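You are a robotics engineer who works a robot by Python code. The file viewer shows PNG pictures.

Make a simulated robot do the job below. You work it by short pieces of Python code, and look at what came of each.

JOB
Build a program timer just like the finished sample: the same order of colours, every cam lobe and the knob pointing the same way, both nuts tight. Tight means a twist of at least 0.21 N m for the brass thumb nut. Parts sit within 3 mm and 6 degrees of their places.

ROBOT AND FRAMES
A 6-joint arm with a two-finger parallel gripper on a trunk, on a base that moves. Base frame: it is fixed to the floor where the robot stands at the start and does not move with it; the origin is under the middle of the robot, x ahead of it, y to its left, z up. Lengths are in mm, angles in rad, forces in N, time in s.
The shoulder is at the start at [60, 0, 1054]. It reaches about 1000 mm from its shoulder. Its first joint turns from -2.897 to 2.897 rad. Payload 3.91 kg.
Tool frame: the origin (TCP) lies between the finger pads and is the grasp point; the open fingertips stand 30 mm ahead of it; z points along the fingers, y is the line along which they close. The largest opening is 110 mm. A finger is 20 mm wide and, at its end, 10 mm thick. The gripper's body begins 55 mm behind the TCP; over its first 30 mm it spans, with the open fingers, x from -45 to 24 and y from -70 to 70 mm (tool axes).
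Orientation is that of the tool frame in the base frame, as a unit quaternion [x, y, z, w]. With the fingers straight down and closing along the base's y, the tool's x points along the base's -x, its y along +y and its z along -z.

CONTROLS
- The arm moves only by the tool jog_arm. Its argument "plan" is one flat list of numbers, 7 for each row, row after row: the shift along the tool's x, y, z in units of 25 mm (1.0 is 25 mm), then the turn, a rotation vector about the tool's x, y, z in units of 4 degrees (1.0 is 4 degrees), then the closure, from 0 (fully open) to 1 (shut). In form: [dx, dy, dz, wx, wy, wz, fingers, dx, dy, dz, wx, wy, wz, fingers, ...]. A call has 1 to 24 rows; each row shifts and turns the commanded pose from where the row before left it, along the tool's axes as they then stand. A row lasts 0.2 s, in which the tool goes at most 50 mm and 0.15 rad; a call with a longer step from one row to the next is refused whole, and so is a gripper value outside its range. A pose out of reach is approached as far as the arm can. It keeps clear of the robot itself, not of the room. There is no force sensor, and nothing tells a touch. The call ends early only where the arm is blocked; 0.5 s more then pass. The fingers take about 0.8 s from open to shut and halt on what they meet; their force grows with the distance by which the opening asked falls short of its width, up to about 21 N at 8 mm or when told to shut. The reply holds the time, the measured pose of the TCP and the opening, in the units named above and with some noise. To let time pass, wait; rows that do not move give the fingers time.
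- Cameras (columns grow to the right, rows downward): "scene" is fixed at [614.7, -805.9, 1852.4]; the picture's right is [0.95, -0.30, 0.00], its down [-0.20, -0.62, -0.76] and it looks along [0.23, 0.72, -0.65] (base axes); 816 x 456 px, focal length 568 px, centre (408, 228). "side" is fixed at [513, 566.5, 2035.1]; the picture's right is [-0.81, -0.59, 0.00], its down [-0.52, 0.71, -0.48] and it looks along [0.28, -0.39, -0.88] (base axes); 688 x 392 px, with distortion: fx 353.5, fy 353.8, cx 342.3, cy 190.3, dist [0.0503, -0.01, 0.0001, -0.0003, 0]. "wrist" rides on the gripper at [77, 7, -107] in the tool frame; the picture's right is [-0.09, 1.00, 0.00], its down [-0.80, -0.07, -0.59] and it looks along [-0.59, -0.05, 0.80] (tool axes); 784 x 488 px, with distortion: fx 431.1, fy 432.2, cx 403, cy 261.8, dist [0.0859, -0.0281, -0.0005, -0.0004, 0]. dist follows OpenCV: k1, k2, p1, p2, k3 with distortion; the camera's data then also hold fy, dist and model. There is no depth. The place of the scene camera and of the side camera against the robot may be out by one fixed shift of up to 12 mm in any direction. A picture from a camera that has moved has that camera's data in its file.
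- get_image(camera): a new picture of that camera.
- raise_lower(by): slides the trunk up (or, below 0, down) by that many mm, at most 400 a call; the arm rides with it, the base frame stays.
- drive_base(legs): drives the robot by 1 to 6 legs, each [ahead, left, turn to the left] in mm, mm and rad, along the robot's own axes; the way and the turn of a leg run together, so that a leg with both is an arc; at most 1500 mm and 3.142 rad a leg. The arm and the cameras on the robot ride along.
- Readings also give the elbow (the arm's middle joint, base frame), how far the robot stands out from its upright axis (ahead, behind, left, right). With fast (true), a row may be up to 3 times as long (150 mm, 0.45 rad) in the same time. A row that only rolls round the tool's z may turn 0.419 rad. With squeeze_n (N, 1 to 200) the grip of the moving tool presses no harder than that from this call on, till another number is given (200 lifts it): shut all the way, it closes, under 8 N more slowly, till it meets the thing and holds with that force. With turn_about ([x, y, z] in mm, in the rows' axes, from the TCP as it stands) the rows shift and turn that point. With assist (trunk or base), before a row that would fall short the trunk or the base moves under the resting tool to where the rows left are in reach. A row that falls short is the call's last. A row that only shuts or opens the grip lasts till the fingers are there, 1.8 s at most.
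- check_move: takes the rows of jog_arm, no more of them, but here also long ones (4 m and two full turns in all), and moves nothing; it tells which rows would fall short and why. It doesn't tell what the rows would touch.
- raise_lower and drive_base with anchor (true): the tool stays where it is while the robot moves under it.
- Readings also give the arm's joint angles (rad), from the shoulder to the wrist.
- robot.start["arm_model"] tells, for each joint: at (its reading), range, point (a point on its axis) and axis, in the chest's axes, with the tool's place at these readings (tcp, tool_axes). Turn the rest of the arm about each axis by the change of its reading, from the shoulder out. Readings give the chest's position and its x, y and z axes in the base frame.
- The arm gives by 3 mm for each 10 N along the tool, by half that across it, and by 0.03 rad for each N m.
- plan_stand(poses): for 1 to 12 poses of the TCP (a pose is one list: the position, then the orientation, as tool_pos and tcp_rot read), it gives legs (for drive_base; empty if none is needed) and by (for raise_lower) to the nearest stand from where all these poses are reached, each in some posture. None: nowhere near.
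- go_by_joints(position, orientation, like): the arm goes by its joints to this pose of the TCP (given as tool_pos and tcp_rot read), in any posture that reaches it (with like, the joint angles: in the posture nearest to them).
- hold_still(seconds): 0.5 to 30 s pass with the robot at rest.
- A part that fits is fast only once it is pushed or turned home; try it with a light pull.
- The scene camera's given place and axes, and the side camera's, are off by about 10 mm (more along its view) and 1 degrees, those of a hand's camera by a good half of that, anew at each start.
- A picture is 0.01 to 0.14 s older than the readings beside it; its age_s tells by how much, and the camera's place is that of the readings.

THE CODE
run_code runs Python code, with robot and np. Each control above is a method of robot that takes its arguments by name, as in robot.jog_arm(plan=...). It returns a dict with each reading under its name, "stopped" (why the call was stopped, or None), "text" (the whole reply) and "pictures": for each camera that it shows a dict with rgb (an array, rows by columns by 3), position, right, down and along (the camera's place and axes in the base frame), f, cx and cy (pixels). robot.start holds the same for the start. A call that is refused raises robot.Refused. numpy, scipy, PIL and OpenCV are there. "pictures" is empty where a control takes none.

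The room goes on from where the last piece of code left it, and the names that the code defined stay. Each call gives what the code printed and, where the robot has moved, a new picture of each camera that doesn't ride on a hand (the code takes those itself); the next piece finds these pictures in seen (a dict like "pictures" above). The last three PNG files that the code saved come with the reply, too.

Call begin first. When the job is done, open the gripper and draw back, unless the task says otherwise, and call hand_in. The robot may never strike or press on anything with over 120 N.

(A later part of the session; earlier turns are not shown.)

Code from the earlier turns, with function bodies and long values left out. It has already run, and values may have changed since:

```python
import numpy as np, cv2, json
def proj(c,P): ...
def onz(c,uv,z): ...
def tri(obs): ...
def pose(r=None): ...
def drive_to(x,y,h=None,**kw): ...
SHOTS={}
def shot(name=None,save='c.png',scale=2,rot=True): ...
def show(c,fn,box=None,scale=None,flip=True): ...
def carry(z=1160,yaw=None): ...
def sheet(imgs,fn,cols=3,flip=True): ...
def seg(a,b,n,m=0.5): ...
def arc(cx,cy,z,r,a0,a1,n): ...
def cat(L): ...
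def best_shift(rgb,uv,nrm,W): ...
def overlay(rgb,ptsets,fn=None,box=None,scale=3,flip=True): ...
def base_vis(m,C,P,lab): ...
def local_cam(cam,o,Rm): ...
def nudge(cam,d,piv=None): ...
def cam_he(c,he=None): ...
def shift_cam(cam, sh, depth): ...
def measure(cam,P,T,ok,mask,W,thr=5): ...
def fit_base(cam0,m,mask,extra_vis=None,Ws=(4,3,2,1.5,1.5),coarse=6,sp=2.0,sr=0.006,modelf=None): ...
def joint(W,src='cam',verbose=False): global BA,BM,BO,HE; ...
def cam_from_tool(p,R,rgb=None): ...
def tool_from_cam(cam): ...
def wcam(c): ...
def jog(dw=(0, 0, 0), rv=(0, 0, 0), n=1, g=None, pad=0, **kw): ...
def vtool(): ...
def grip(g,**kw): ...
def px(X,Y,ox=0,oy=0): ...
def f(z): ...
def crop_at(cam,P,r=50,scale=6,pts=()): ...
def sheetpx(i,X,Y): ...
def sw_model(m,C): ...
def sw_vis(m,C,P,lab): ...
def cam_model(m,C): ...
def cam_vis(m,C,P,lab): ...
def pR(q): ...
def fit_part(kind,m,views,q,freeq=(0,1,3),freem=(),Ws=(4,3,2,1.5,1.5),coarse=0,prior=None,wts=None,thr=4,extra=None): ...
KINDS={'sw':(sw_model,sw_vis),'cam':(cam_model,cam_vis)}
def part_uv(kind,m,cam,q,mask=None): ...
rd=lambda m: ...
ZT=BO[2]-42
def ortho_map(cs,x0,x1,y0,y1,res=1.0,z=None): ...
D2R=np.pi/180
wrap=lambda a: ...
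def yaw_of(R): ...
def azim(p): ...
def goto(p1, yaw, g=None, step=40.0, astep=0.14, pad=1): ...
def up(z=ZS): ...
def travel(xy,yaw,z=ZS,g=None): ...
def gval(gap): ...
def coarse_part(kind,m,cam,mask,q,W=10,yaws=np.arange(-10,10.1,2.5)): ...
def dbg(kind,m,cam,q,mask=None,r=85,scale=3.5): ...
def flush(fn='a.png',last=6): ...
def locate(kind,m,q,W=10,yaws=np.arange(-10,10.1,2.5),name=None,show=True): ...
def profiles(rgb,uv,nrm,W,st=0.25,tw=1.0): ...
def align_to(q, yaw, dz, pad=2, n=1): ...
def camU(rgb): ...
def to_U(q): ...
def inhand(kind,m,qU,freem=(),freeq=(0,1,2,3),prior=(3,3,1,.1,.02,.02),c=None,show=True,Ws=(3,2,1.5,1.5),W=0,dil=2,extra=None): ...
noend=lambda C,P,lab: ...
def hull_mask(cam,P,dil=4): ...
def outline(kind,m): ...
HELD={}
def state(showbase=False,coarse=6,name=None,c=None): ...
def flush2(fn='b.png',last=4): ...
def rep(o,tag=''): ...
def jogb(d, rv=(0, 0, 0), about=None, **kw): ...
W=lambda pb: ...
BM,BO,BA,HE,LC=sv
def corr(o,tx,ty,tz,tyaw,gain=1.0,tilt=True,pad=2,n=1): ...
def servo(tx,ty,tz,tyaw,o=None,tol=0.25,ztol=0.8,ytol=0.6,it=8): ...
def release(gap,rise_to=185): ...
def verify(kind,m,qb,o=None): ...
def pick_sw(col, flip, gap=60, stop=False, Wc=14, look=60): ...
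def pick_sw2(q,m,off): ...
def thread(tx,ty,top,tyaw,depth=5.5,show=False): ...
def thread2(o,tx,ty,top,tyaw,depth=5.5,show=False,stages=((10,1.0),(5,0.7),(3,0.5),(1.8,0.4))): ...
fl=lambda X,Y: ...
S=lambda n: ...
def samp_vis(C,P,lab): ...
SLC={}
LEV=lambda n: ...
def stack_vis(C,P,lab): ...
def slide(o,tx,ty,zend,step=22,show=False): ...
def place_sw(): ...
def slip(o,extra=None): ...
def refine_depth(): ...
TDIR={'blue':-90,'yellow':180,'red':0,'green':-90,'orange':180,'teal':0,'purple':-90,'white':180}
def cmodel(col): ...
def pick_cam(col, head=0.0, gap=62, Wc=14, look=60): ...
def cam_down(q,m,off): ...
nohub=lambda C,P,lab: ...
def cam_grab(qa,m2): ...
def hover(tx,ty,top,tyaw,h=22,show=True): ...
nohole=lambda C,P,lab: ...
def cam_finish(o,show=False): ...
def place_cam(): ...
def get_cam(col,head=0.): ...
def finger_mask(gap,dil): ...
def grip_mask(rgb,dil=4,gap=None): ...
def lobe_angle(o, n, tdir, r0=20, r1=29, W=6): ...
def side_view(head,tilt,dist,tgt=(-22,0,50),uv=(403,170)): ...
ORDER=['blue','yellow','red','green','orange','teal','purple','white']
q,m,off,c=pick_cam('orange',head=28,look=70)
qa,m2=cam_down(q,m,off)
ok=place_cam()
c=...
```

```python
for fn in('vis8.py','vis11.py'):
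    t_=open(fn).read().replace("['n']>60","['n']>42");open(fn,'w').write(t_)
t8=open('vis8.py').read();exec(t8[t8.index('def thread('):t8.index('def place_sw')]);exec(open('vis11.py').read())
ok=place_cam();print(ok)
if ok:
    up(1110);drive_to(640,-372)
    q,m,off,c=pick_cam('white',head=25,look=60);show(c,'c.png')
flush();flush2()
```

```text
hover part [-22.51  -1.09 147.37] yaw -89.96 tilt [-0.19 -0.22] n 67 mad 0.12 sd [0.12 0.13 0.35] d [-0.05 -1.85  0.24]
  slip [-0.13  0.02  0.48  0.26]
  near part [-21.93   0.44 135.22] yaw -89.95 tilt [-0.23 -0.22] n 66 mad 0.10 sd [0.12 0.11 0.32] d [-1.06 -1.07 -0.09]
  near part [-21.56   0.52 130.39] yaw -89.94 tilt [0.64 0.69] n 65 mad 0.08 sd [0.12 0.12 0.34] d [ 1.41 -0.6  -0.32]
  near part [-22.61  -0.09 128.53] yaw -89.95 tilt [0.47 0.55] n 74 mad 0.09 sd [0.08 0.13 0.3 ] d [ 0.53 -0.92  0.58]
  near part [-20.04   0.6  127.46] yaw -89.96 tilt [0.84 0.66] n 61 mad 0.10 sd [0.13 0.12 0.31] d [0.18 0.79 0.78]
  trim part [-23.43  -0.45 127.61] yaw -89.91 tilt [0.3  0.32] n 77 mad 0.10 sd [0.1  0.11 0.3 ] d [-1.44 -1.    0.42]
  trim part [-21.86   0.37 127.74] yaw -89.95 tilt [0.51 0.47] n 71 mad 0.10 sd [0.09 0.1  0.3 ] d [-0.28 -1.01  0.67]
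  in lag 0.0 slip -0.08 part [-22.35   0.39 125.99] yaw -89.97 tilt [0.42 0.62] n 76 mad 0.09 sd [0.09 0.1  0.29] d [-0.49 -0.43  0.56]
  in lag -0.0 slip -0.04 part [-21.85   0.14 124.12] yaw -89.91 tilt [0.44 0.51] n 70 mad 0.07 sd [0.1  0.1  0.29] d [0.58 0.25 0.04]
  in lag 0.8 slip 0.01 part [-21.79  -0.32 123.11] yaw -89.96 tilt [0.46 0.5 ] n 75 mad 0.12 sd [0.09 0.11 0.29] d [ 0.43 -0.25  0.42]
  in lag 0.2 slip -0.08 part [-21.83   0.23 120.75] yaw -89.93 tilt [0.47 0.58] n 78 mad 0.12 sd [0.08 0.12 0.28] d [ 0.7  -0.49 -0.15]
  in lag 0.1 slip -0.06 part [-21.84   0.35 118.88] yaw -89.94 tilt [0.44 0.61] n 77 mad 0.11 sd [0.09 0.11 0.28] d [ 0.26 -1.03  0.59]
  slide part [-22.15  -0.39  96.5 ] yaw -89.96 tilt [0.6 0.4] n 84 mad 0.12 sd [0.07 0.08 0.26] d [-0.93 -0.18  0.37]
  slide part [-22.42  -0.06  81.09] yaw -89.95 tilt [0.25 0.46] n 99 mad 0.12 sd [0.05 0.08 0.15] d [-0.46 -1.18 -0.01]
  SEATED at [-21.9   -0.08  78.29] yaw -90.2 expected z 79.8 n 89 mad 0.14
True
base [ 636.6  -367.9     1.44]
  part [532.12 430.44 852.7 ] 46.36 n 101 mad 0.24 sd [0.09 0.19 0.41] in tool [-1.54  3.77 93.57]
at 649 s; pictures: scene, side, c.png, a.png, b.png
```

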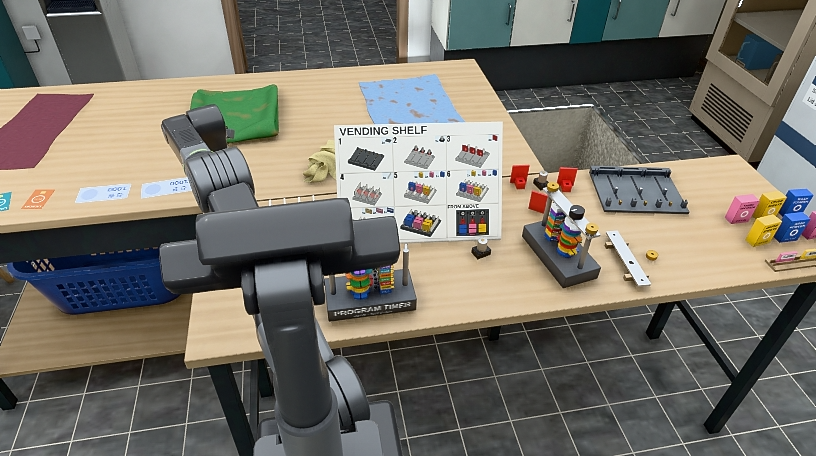

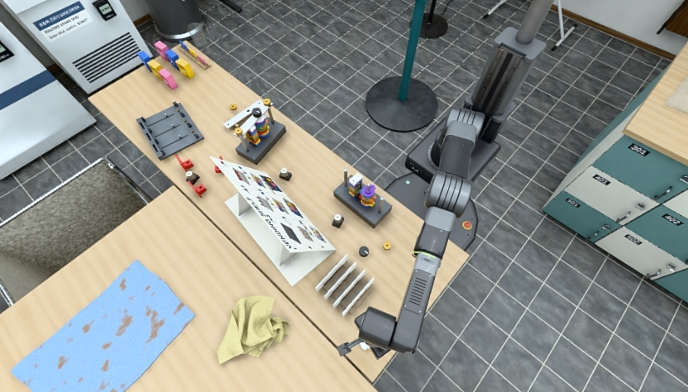

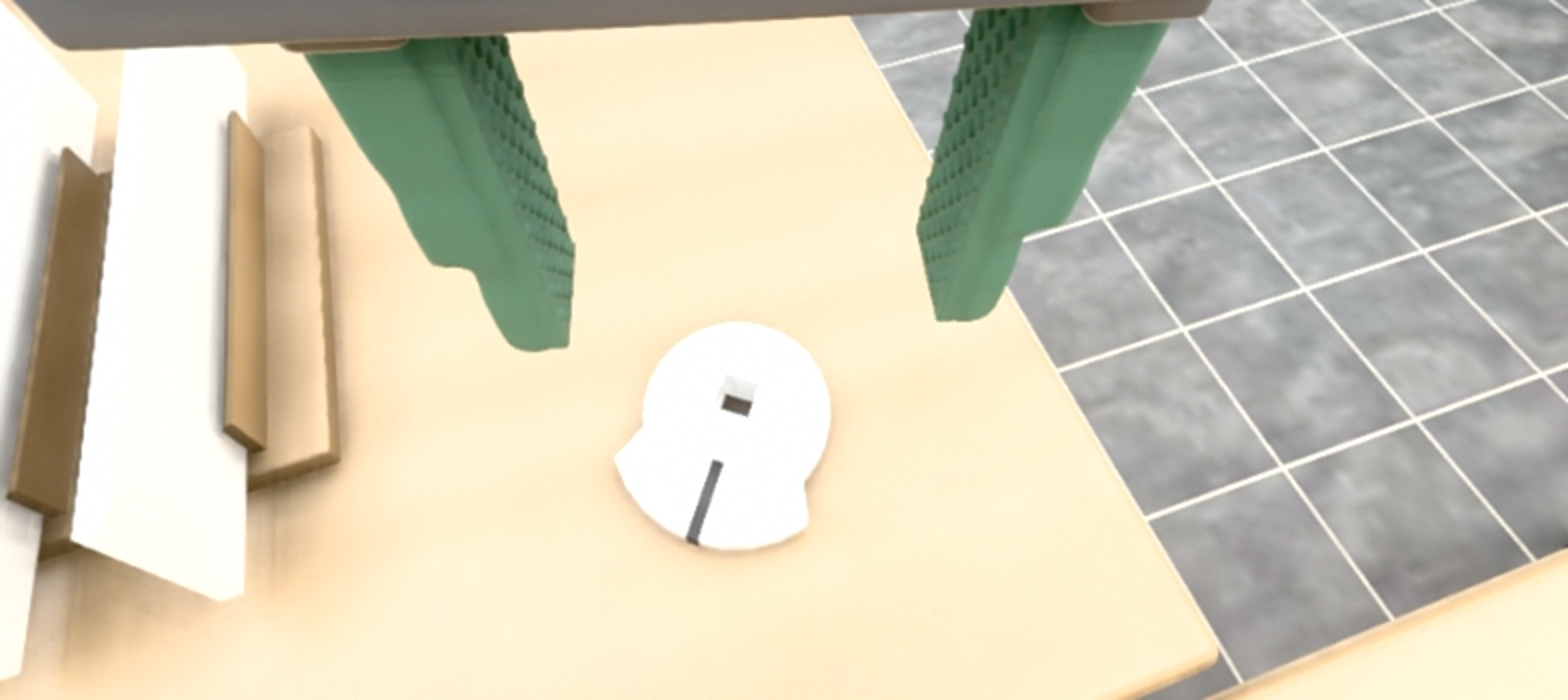

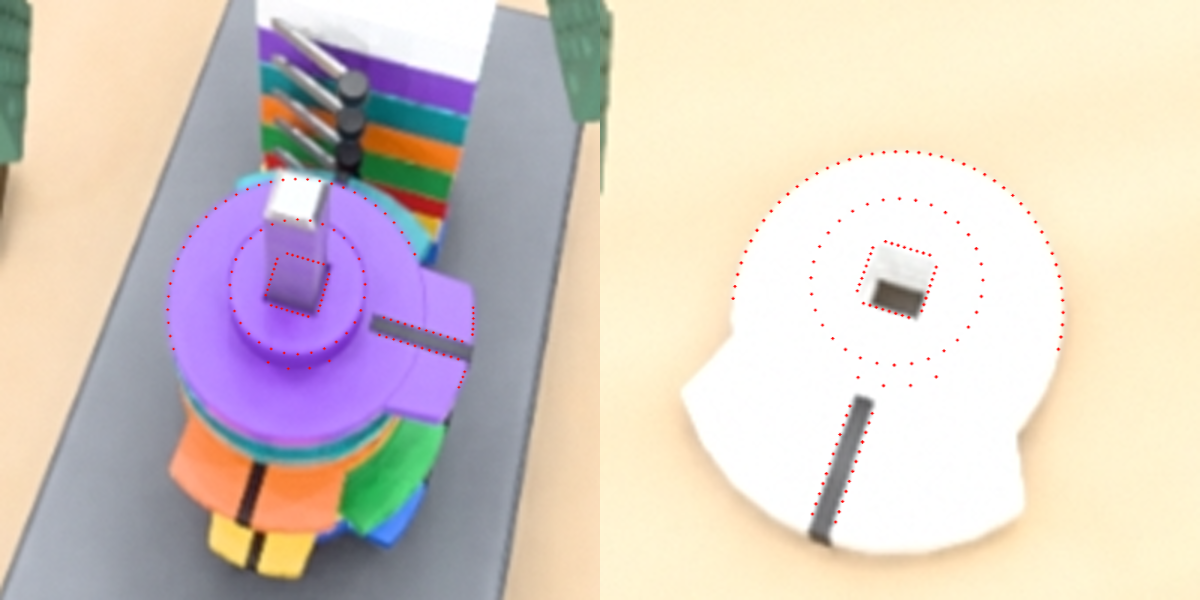

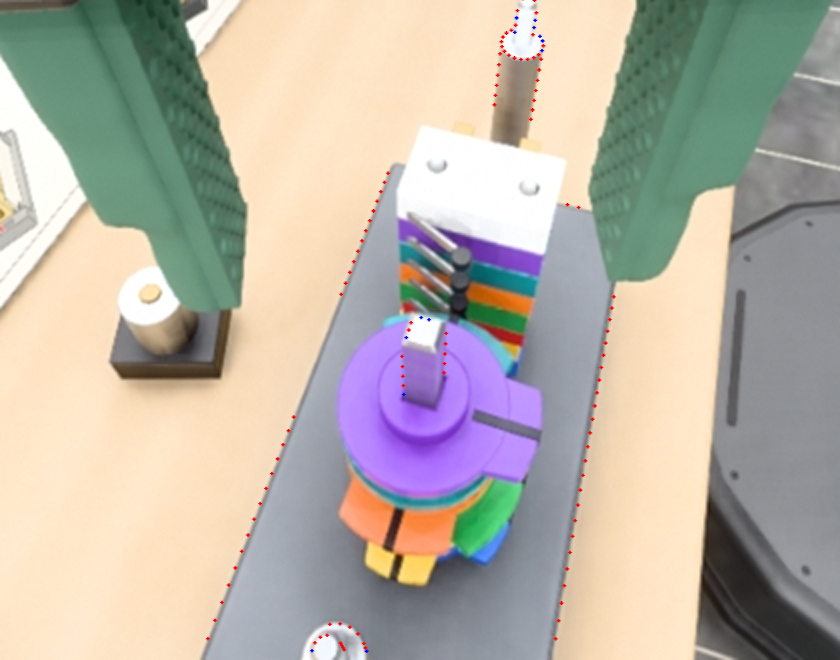

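```python
m=dict(m,R=22.1,RL=29.95,w=4.3)
q[2]=851.0
align_to(q,q[3]+off,36+16)
q,inf,c=locate('cam',m,q,W=6,yaws=[0]);q[2]=(q[2]+851)/2
align_to(q,q[3]+off,36.3)
q,inf,c=locate('cam',m,q,W=6,yaws=[0],name='pre');print(pose()[0][2]-851.0,pose()[0][2]-ZT)
qU=to_U(q);qa,m2,inf,c=inhand('cam',m,qU,freem=['w'],c=c,prior=(3,3,3,.1,1,1))
flush();show(c,'b.png')
```

```text
part [531.38 430.66 849.91] 46.27 n 84 mad 0.12 sd [0.08 0.16 0.27] in tool [-1.1  -0.59 51.49]
  part [531.46 428.83 850.84] 46.17 n 121 mad 0.17 sd [0.07 0.13 0.2 ] in tool [-0.06  0.72 38.16]
38.0 39.200000000000045
  in hand [  0.02   0.71 -38.12] [154.69   0.     0.  ] {'w': 4.22} n 122 mad 0.17 sd [0.13 0.03 0.19]
at 651 s; pictures: scene, side, a.png, b.png
```

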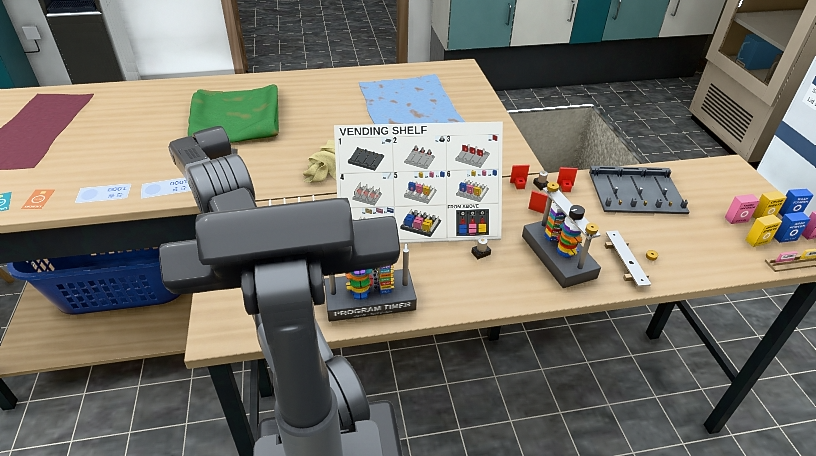

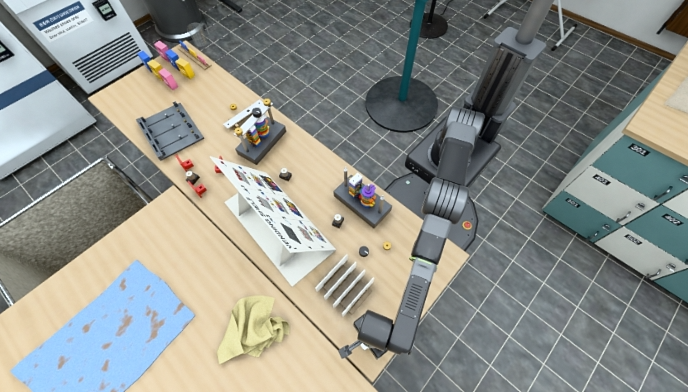

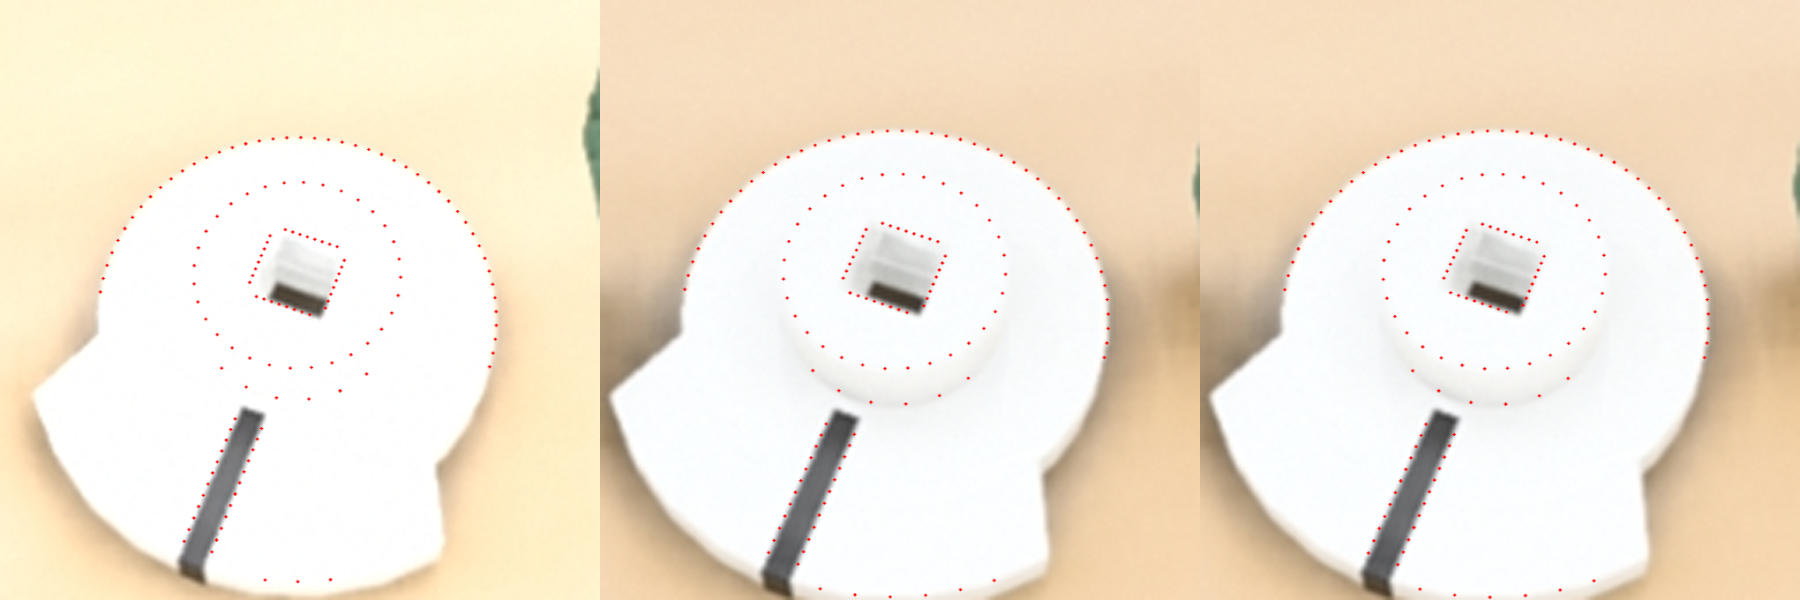

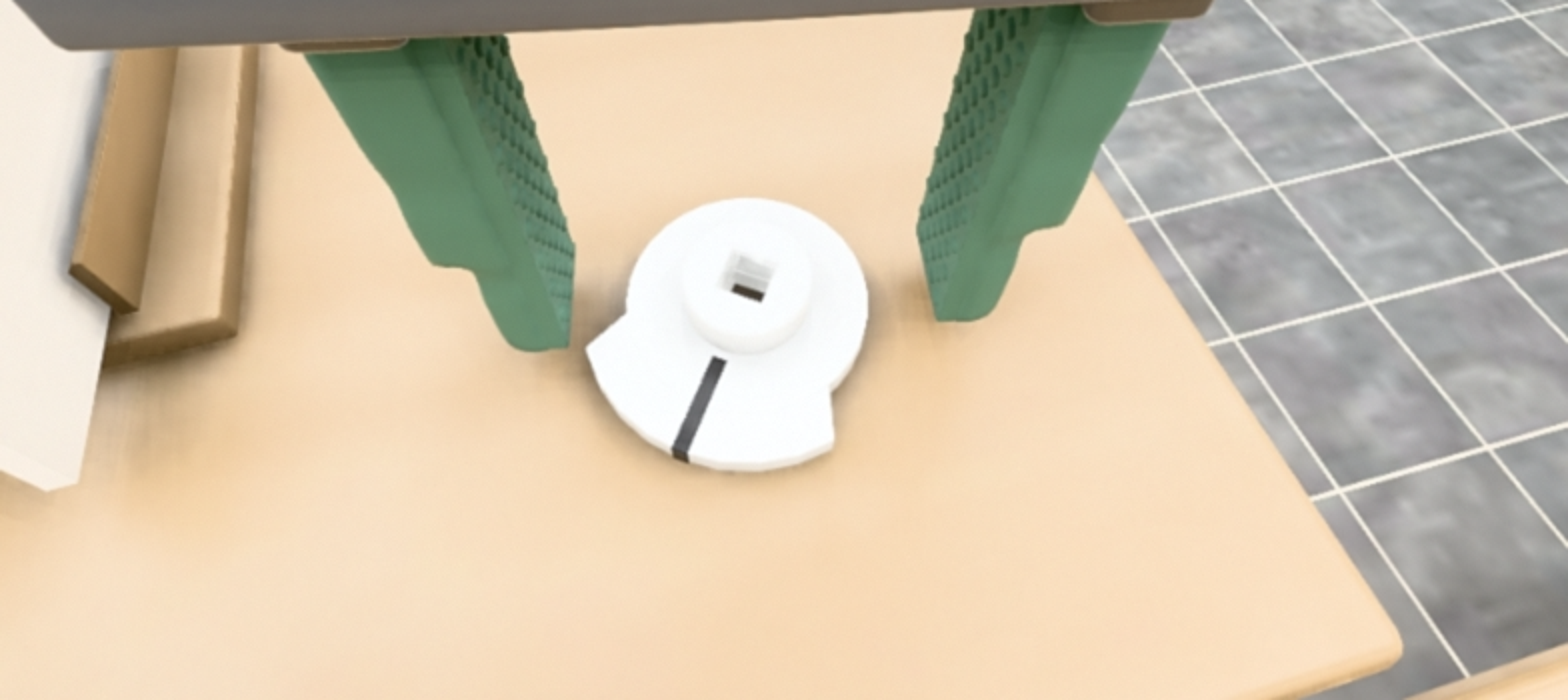

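```python
m=dict(m,R=22.03,RL=29.9)
align_to(q,q[3]+off,36.4)
q,inf,c=locate('cam',m,q,W=4,yaws=[0],name='pre',show=False);print(pose()[0][2]-851.0)
qU=to_U(q);qa,m2,inf,c=inhand('cam',m,qU,freem=['w'],c=c,prior=(3,3,3,.1,1,1))
if -37.3<qa[2]<-35.2:
    c=cam_grab(qa,m2)
flush()
```

```text
part [531.14 430.97 850.04] 46.22 n 120 mad 0.19 sd [0.07 0.14 0.21] in tool [ 0.29 -0.27 35.76]
34.799999999999955
  in hand [ -0.34  -0.27 -35.7 ] [154.75   0.     0.  ] {'w': 4.23} n 120 mad 0.19 sd [0.14 0.03 0.2 ]
  gap 21.9
  in hand [  0.53   0.05 -35.7 ] [154.88   0.     0.  ] {'w': 4.34} n 78 mad 0.20 sd [0.04 0.05 0.  ]
  in hand [  0.13   0.07 -35.04] [154.85   0.     0.  ] {} n 80 mad 0.21 sd [0.18 0.04 0.29]
at 654 s; pictures: scene, side, a.png
```

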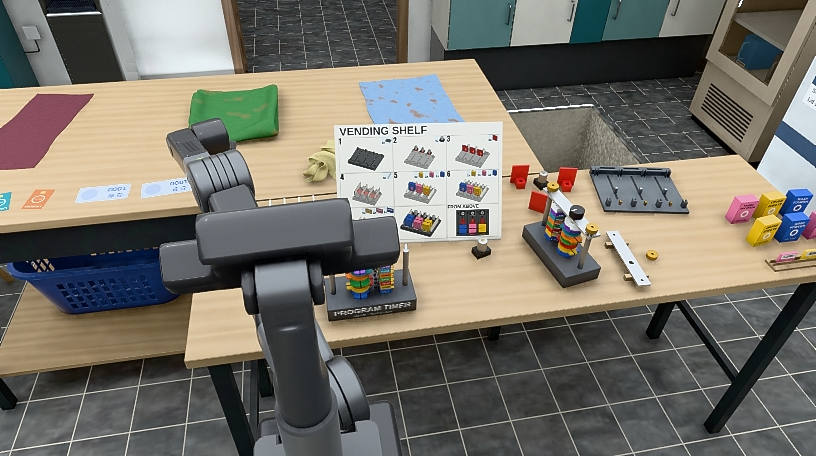

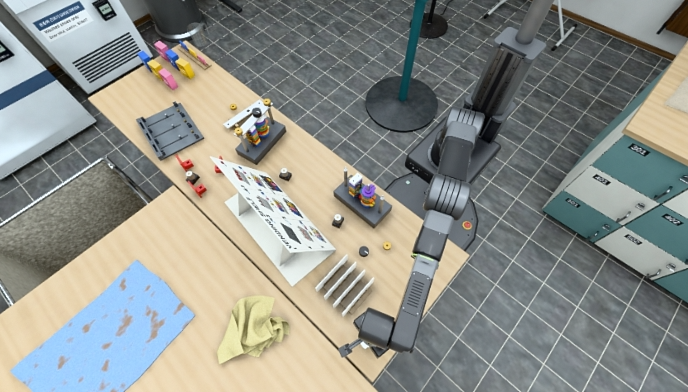

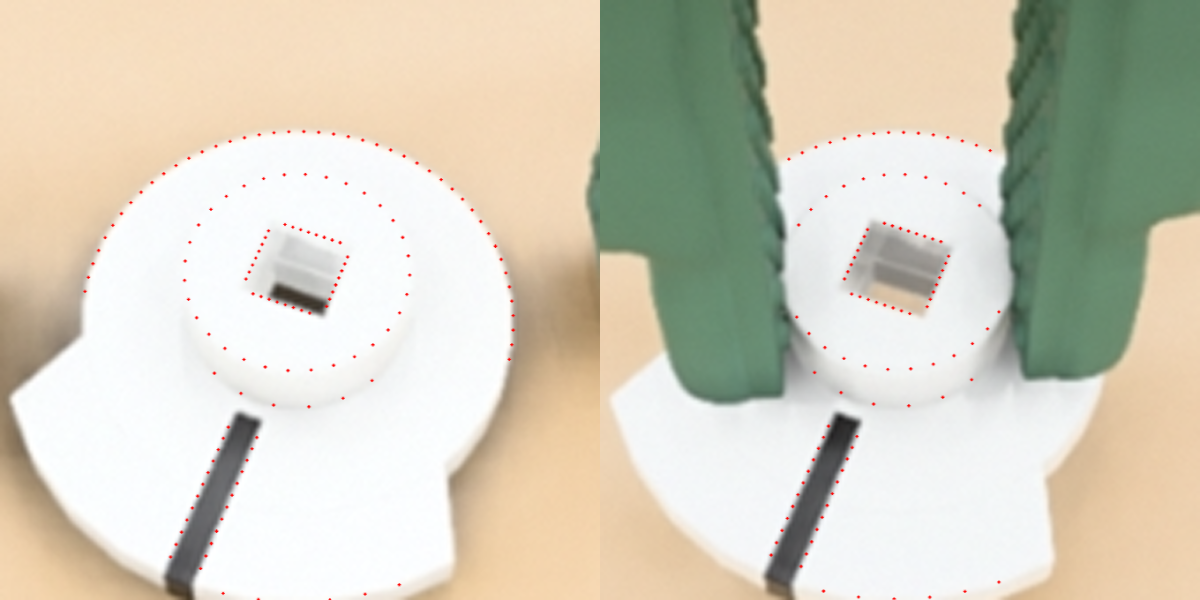

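```python
qU,m3,inf,c=inhand('cam',HELD['m'],HELD['q']+[-.2,0,.35,0,0,0],freem=['w'],freeq=(0,1,3),extra=nohub,show=False);HELD.update(q=qU,m=m3)
ok=place_cam();print(ok);flush();flush2()
if ok:
    o=side_view(90,0.3,270,tgt=(-10,0,60))
    for n,col in enumerate(ORDER): print(col,np.round(lobe_angle(o,n,TDIR[col],r0=24),1))
    pts=[[-22+r*np.cos(TDIR[col]*D2R),r*np.sin(TDIR[col]*D2R),LEV(n)+4] for n,col in enumerate(ORDER) for r in(24,27,30)]
    overlay(o['c']['rgb'],[(proj(o['cam'],pts),(255,255,0))],'c.png',box=(250,40,560,320),scale=4)
```

```text
in hand [  0.4    0.02 -35.35] [154.85   0.     0.  ] {'w': 4.29} n 74 mad 0.31 sd [0.05 0.05 0.  ]
  hover part [-21.45  -0.38 147.23] yaw 179.93 tilt [0.1  0.11] n 68 mad 0.08 sd [0.09 0.11 0.34] d [ 0.33  0.68 -0.17]
  slip [-0.1   0.04  0.02  0.22]
  near part [-22.51   0.63 135.67] yaw 179.94 tilt [0.09 0.19] n 79 mad 0.10 sd [0.08 0.1  0.31] d [-0.35 -0.33 -0.22]
  near part [-21.54   0.27 130.21] yaw 179.96 tilt [0.16 0.18] n 79 mad 0.10 sd [0.09 0.11 0.31] d [ 0.6  -1.48  0.8 ]
  near part [-21.82   0.55 128.41] yaw 179.93 tilt [0.09 0.27] n 79 mad 0.09 sd [0.07 0.1  0.3 ] d [-0.01  0.82 -0.18]
  near part [-20.7    0.16 127.39] yaw 179.90 tilt [0.24 0.05] n 65 mad 0.10 sd [0.09 0.1  0.3 ] d [ 2.   -1.47  0.24]
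  trim part [-22.53   0.3  127.57] yaw 179.97 tilt [0.14 0.15] n 82 mad 0.10 sd [0.07 0.11 0.3 ] d [ 0.64 -1.49 -0.34]
  trim part [-22.61   0.52 127.66] yaw 179.94 tilt [0.1  0.26] n 81 mad 0.08 sd [0.07 0.1  0.29] d [ 0.49 -1.46 -0.24]
  trim part [-21.54  -0.13 128.13] yaw 179.94 tilt [0.12 0.24] n 80 mad 0.07 sd [0.08 0.11 0.29] d [ 0.13 -0.46  0.23]
  trim part [-21.6   -0.07 128.06] yaw 179.94 tilt [0.1  0.24] n 80 mad 0.08 sd [0.07 0.1  0.29] d [ 0.09 -0.4   0.16]
  in lag 0.3 slip -0.03 part [-22.67  -0.17 126.56] yaw 179.94 tilt [0.08 0.23] n 82 mad 0.11 sd [0.08 0.1  0.29] d [-1.16 -0.61  0.58]
  in lag 0.3 slip -0.11 part [-21.66   0.4  124.75] yaw 179.91 tilt [0.1  0.25] n 80 mad 0.08 sd [0.07 0.11 0.29] d [-1.19  0.1   1.02]
  in lag 0.3 slip -0.10 part [-22.07  -0.15 122.98] yaw 179.93 tilt [0.07 0.28] n 80 mad 0.10 sd [0.07 0.1  0.28] d [-0.42  0.02  0.5 ]
  in lag 0.1 slip 0.00 part [-22.08   0.13 120.91] yaw 179.93 tilt [0.07 0.29] n 77 mad 0.08 sd [0.08 0.11 0.27] d [ 0.46 -1.11 -0.37]
  in lag 0.2 slip -0.06 part [-21.9   -0.08 119.24] yaw 179.94 tilt [0.11 0.29] n 81 mad 0.09 sd [0.08 0.12 0.28] d [-0.39  1.18  0.34]
  slide part [-22.45  -0.46  98.02] yaw 179.95 tilt [-0.05  0.08] n 91 mad 0.10 sd [0.05 0.09 0.22] d [-0.04 -1.14  1.08]
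  slide part [-22.15  -0.26  92.61] yaw 179.95 tilt [0.02 0.  ] n 95 mad 0.11 sd [0.06 0.07 0.21] d [-1.78  0.11  0.25]
  SEATED at [-22.14  -0.08  93.  ] yaw -179.8 expected z 92.8 n 70 mad 0.15
True
tips [-77.74 -65.24 153.52] [ 52.26 -65.24 153.52]
 part [-13.5  -74.4  181.77] yaw 0.00 tilt 0.0 n 155 mad 0.16 sd [0.08 0.13 0.12] d [-0.78  0.37 -0.39]
blue [ -3.4  91.6 220.5]
yellow [  0.5 142.2 217. ]
red [ -0.9  96.3 174. ]
green [ -0.3  74.3 174.4]
orange [  0.3 135.7 243. ]
teal [ -2.6 106.5 164. ]
purple [ -1.  118.1 240.3]
white [  1.4 161.2 252.7]
at 684 s; pictures: scene, side, a.png, b.png, c.png
```

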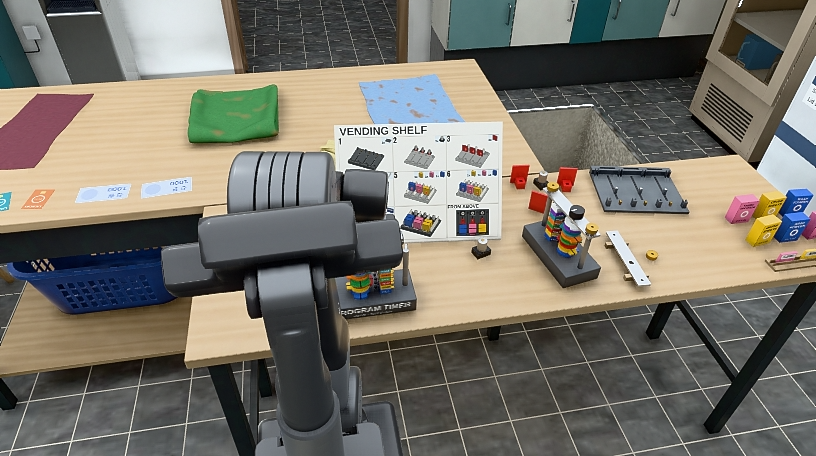

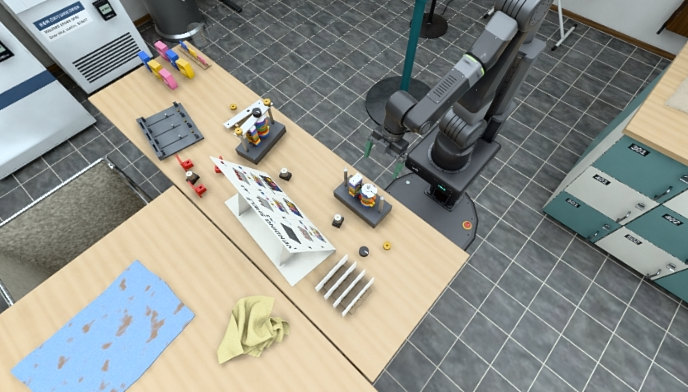

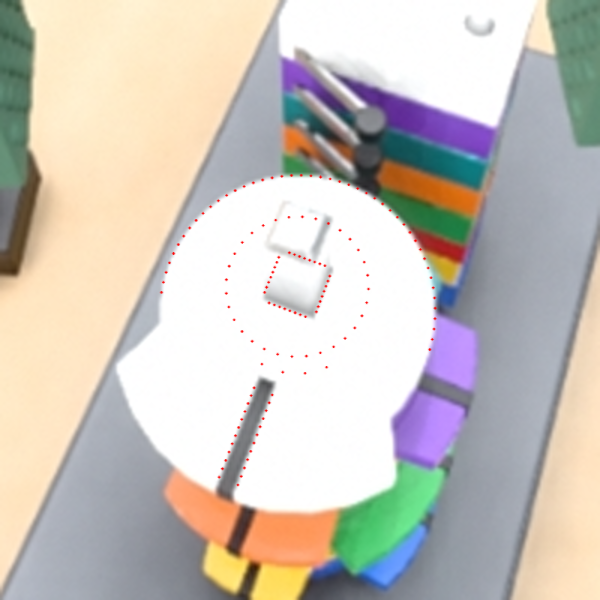

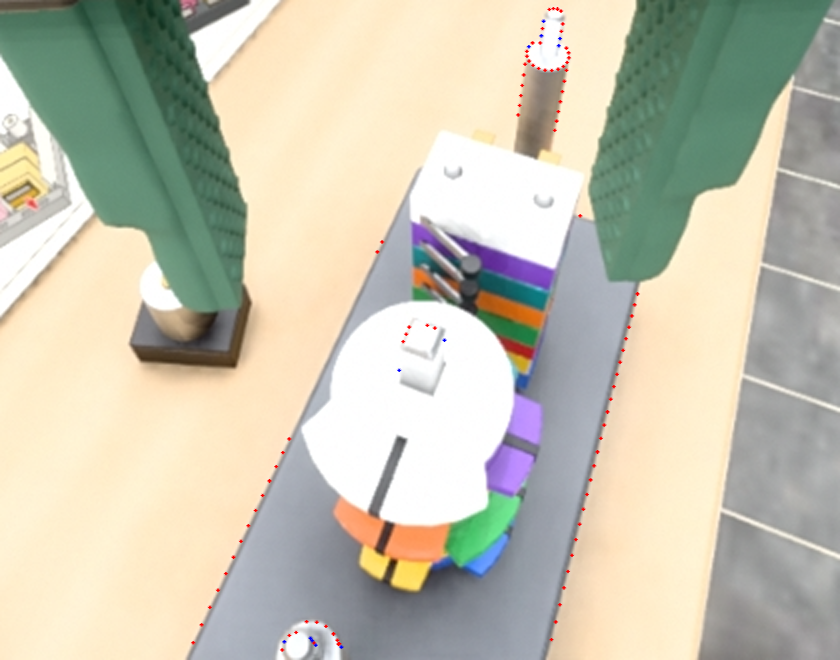

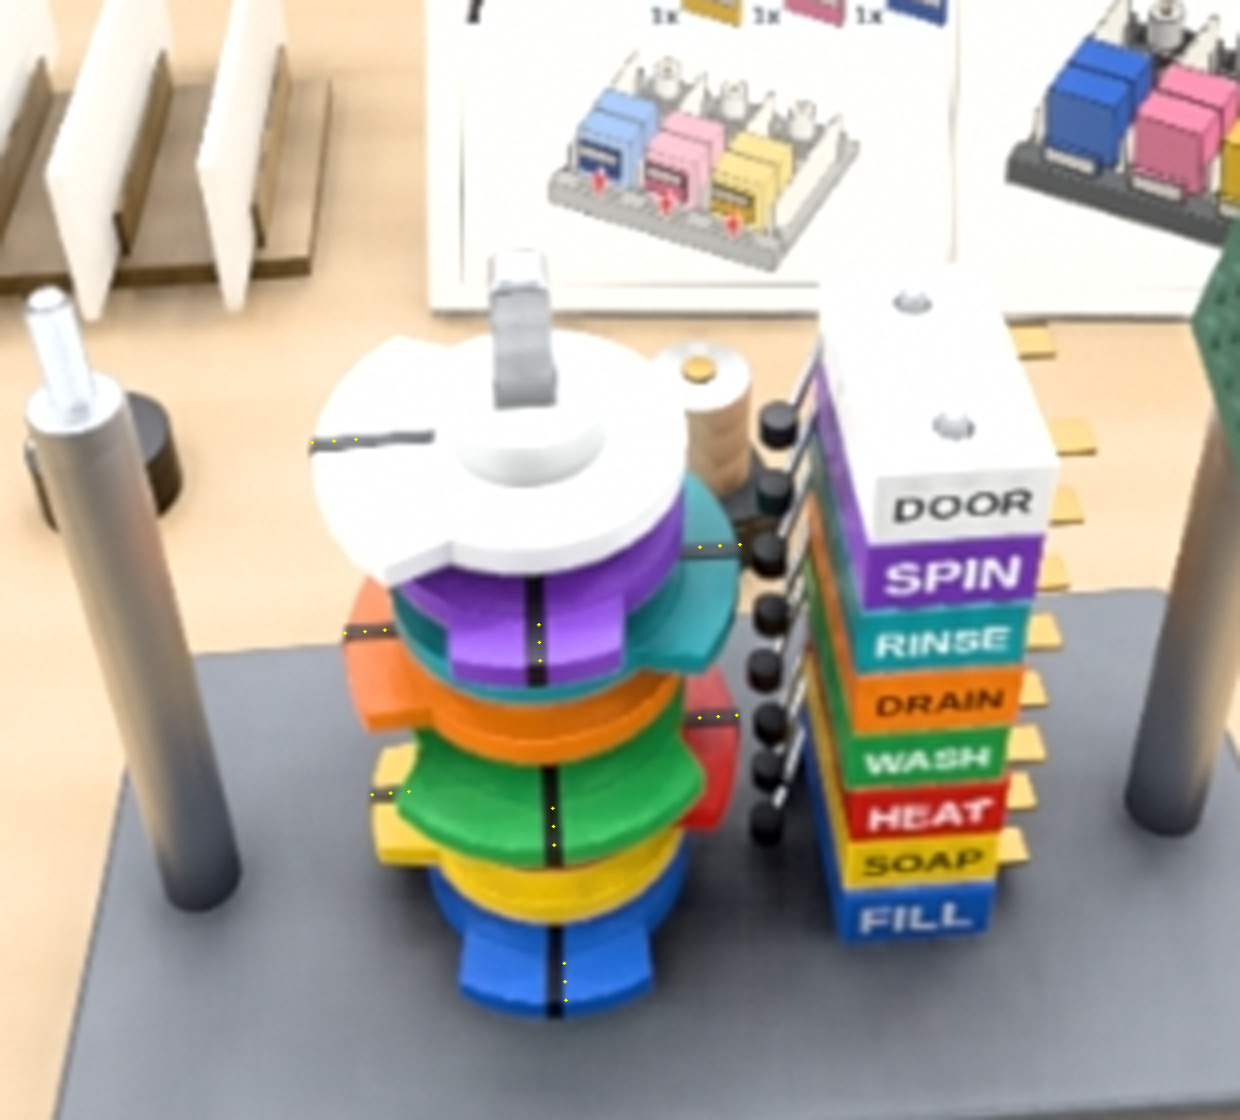

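```python
src12=r'''
def pl_model(m,C):
    a,b,h=m['a'],m['b'],m['h'];L=[];cs=[(1,1),(-1,1),(-1,-1),(1,-1)]
    for i,(x,y) in enumerate(cs):
        x2,y2=cs[(i+1)%4];n=60 if i%2==0 else 10
        L.append((*seg([x*a,y*b,h],[x2*a,y2*b,h],n,1.),'top%d'%i))
    L.append((*arc(-m['xh'],0,h,m['r'],0,2*np.pi,20),'hole'));L.append((*arc(m['xh'],0,h,m['r'],0,2*np.pi,20),'hole'))
    L.append((*arc(m['xs'],0,h,m['rs'],0,2*np.pi,28),'hole'))
    return cat(L)
def pl_vis(m,C,P,lab):
    ok=np.ones(len(P),bool);a,b=m['a'],m['b']
    fv=[C[1]>b+3,C[0]<-a-3,C[1]<-b-3,C[0]>a+3]
    for i in range(4): ok[lab=='top%d'%i]=not fv[i]
    return ok
KINDS['pl']=(pl_model,pl_vis)
'''
open('vis12.py','w').write(src12);exec(src12)
carry(1130);drive_to(1130,-450)
ya=83.4*D2R
travel((1455,-40),ya,g=0.)
goto([1456,-45,1030],ya,pad=2);c1=shot('pl1',save=None);show(c1,'b.png')
goto([1470,-15,1000],ya+0.5,pad=2);c2=shot('pl2',save=None);show(c2,'c.png')
```

```text
base [1135.1  -451.6     1.44]
at 694 s; pictures: scene, side, b.png, c.png
```

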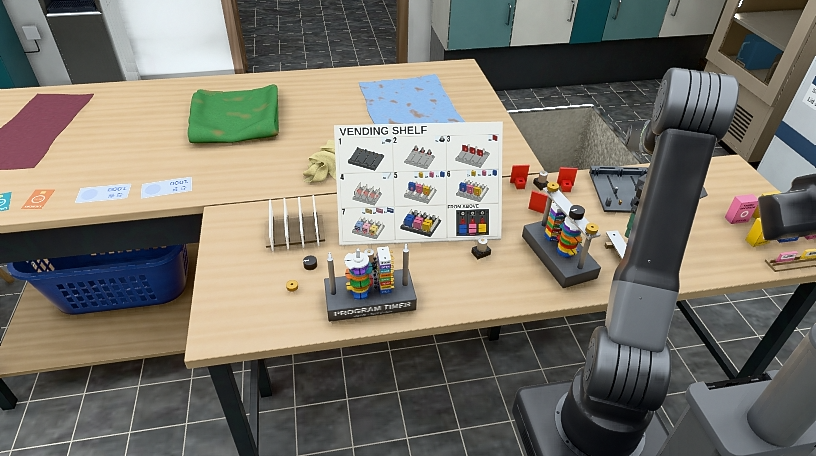

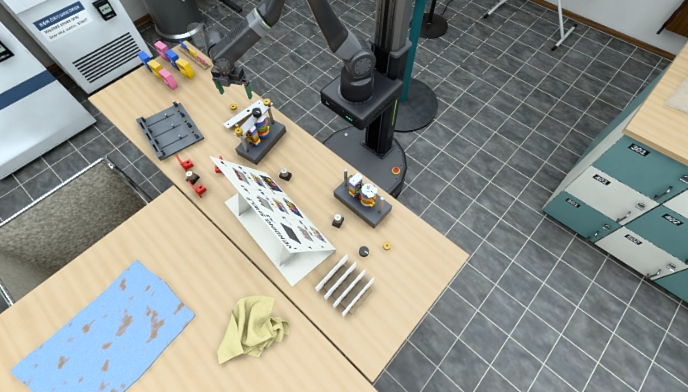

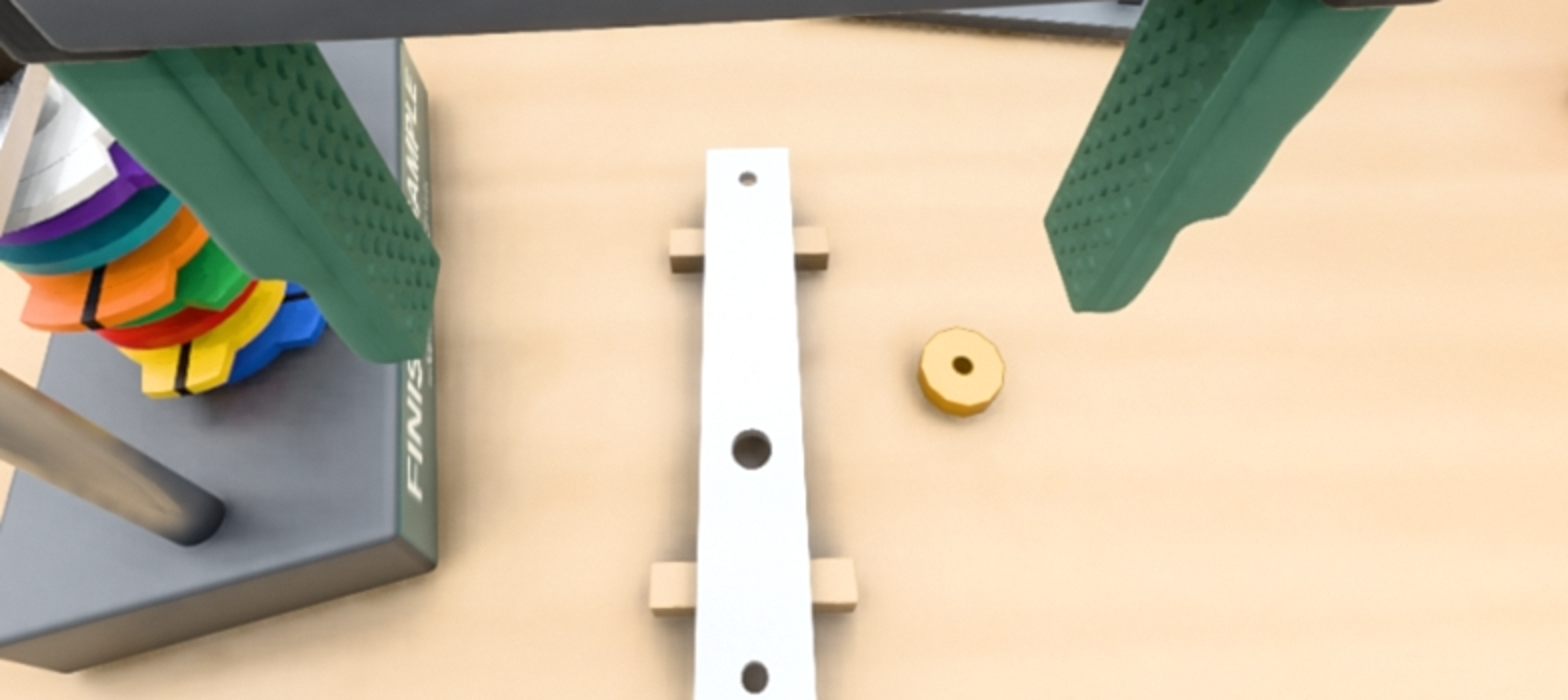

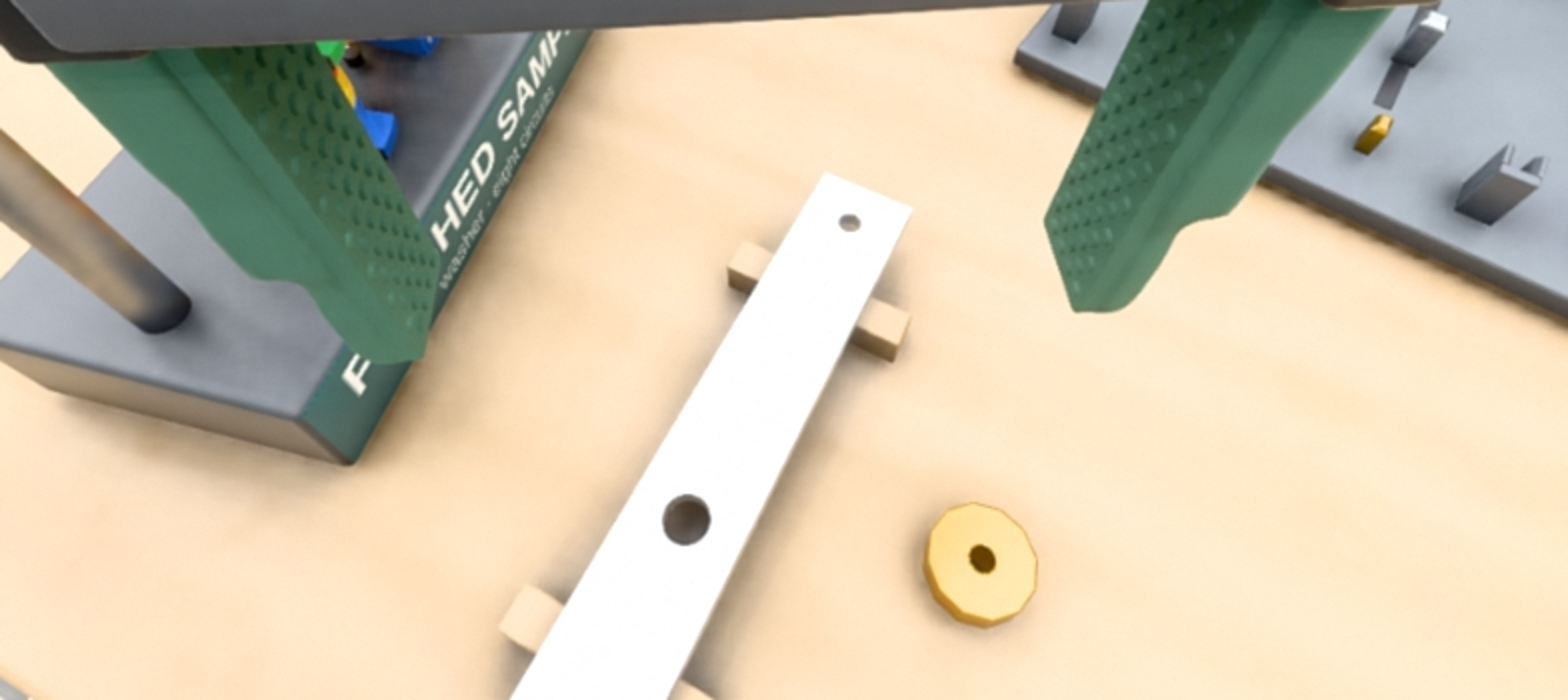

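```python
A=wcam(c1)
for z_ in(865,867,869):
    h1,h2,h3=onz(A,[fl(755,677),fl(751,449),fl(748,178)],z_);print(z_,np.linalg.norm(h3-h1),np.linalg.norm(h2-h1))
h1,h2,h3=onz(A,[fl(755,677),fl(751,449),fl(748,178)],867)
PL=dict(a=97,b=16,h=5,xh=82,r=3.5,xs=-22,rs=6.3,col='plate')
q=np.r_[(h1+h3)[:2]/2,862,np.arctan2(*(h3-h1)[[1,0]]),0,0]
q,PL1,inf=fit_part('pl',PL,[(A,grip_mask(A['rgb']))],q,freeq=(0,1,2,3),freem=['a','b','r','rs','xs'],Ws=(5,4,3,2,1.5,1.5));print(q,np.degrees(q[3]),{k:round(v,2) for k,v in PL1.items() if k!='col'},inf['mad'])
qpl=q.copy()
overlay(A['rgb'],[(part_uv('pl',PL1,A,q),(255,0,0))],'a.png',box=(330,0,480,300),scale=3)
print('plate front-left top',tri([(SLC['s1'],fl(918,432)),(SLC['s6'],fl(716,478)),(SLC['s7'],fl(489,405)),(SLC['s2'],fl(1061,296))]))
print('plate front-left bottom',tri([(SLC['s1'],fl(916,447)),(SLC['s6'],fl(717,498)),(SLC['s7'],fl(493,424))]))
print('nut top',tri([(SLC['s1'],fl(841,348)),(SLC['s2'],fl(990,252)),(SLC['s3'],fl(962,166)),(SLC['s6'],fl(679,359)),(SLC['s7'],fl(520,294)),(SLC['s8'],fl(461,224))]))
print('knob mark inner',tri([(SLC['s1'],fl(792,221)),(SLC['s2'],fl(808,192)),(SLC['s6'],fl(773,217)),(SLC['s7'],fl(729,207)),(SLC['s8'],fl(689,194))]))
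print('knob mark outer',tri([(SLC['s1'],fl(749,224)),(SLC['s2'],fl(782,206)),(SLC['s6'],fl(728,213)),(SLC['s7'],fl(707,194)),(SLC['s8'],fl(691,177))]))
ims=[overlay(SHOTS[n]['rgb'],[],box=b,scale=5) for n,b in[('s3',(260,205,440,285)),('s7',(400,125,580,205)),('s9',(400,290,580,370)),('s8',(390,175,570,255))]]
sheet(ims,'b.png',2,False)
```

```text
865 166.9877103247525 60.780408511014166
867 165.76076168166097 60.3338221149009
869 164.53381303856952 59.88723571878764
[1460.99   -8.84  864.48    1.4     0.      0.  ] 80.25320198639258 {'a': np.float64(96.98), 'b': np.float64(16.0), 'h': 5, 'xh': 82, 'r': np.float64(3.61), 'xs': np.float64(-22.11), 'rs': np.float64(6.29)} 0.1284480773657779
plate front-left top (array([-96.44, -15.38, 113.12]), [array([ 0.9, -0.9]), array([-1.4, -0.4]), array([ 1.2, -0. ]), array([0.7, 0.9])])
plate front-left bottom (array([-96.09, -15.3 , 108.07]), [array([ 0.6, -1.1]), array([-1.8,  0.8]), array([0.8, 0.5])])
nut top (array([-81.94,   0.11, 128.94]), [array([ 0.4, -0.8]), array([-0. ,  0.4]), array([ 0. , -0.2]), array([-0.8,  0.7]), array([0.4, 0. ]), array([ 0.1, -0. ])])
knob mark inner (array([-22.  ,   2.74, 133.71]), [array([ 0.8, -0. ]), array([-0.1,  0.2]), array([-0.7,  0.2]), array([ 0.1, -0.6]), array([0.2, 0.2])])
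knob mark outer (array([-22.01,  16.  , 133.34]), [array([ 0.6, -1. ]), array([-0.4, -0.4]), array([-1.6,  1.3]), array([ 0.8, -0.1]), array([-0.4,  0.4])])
at 694 s; pictures: a.png, b.png
```

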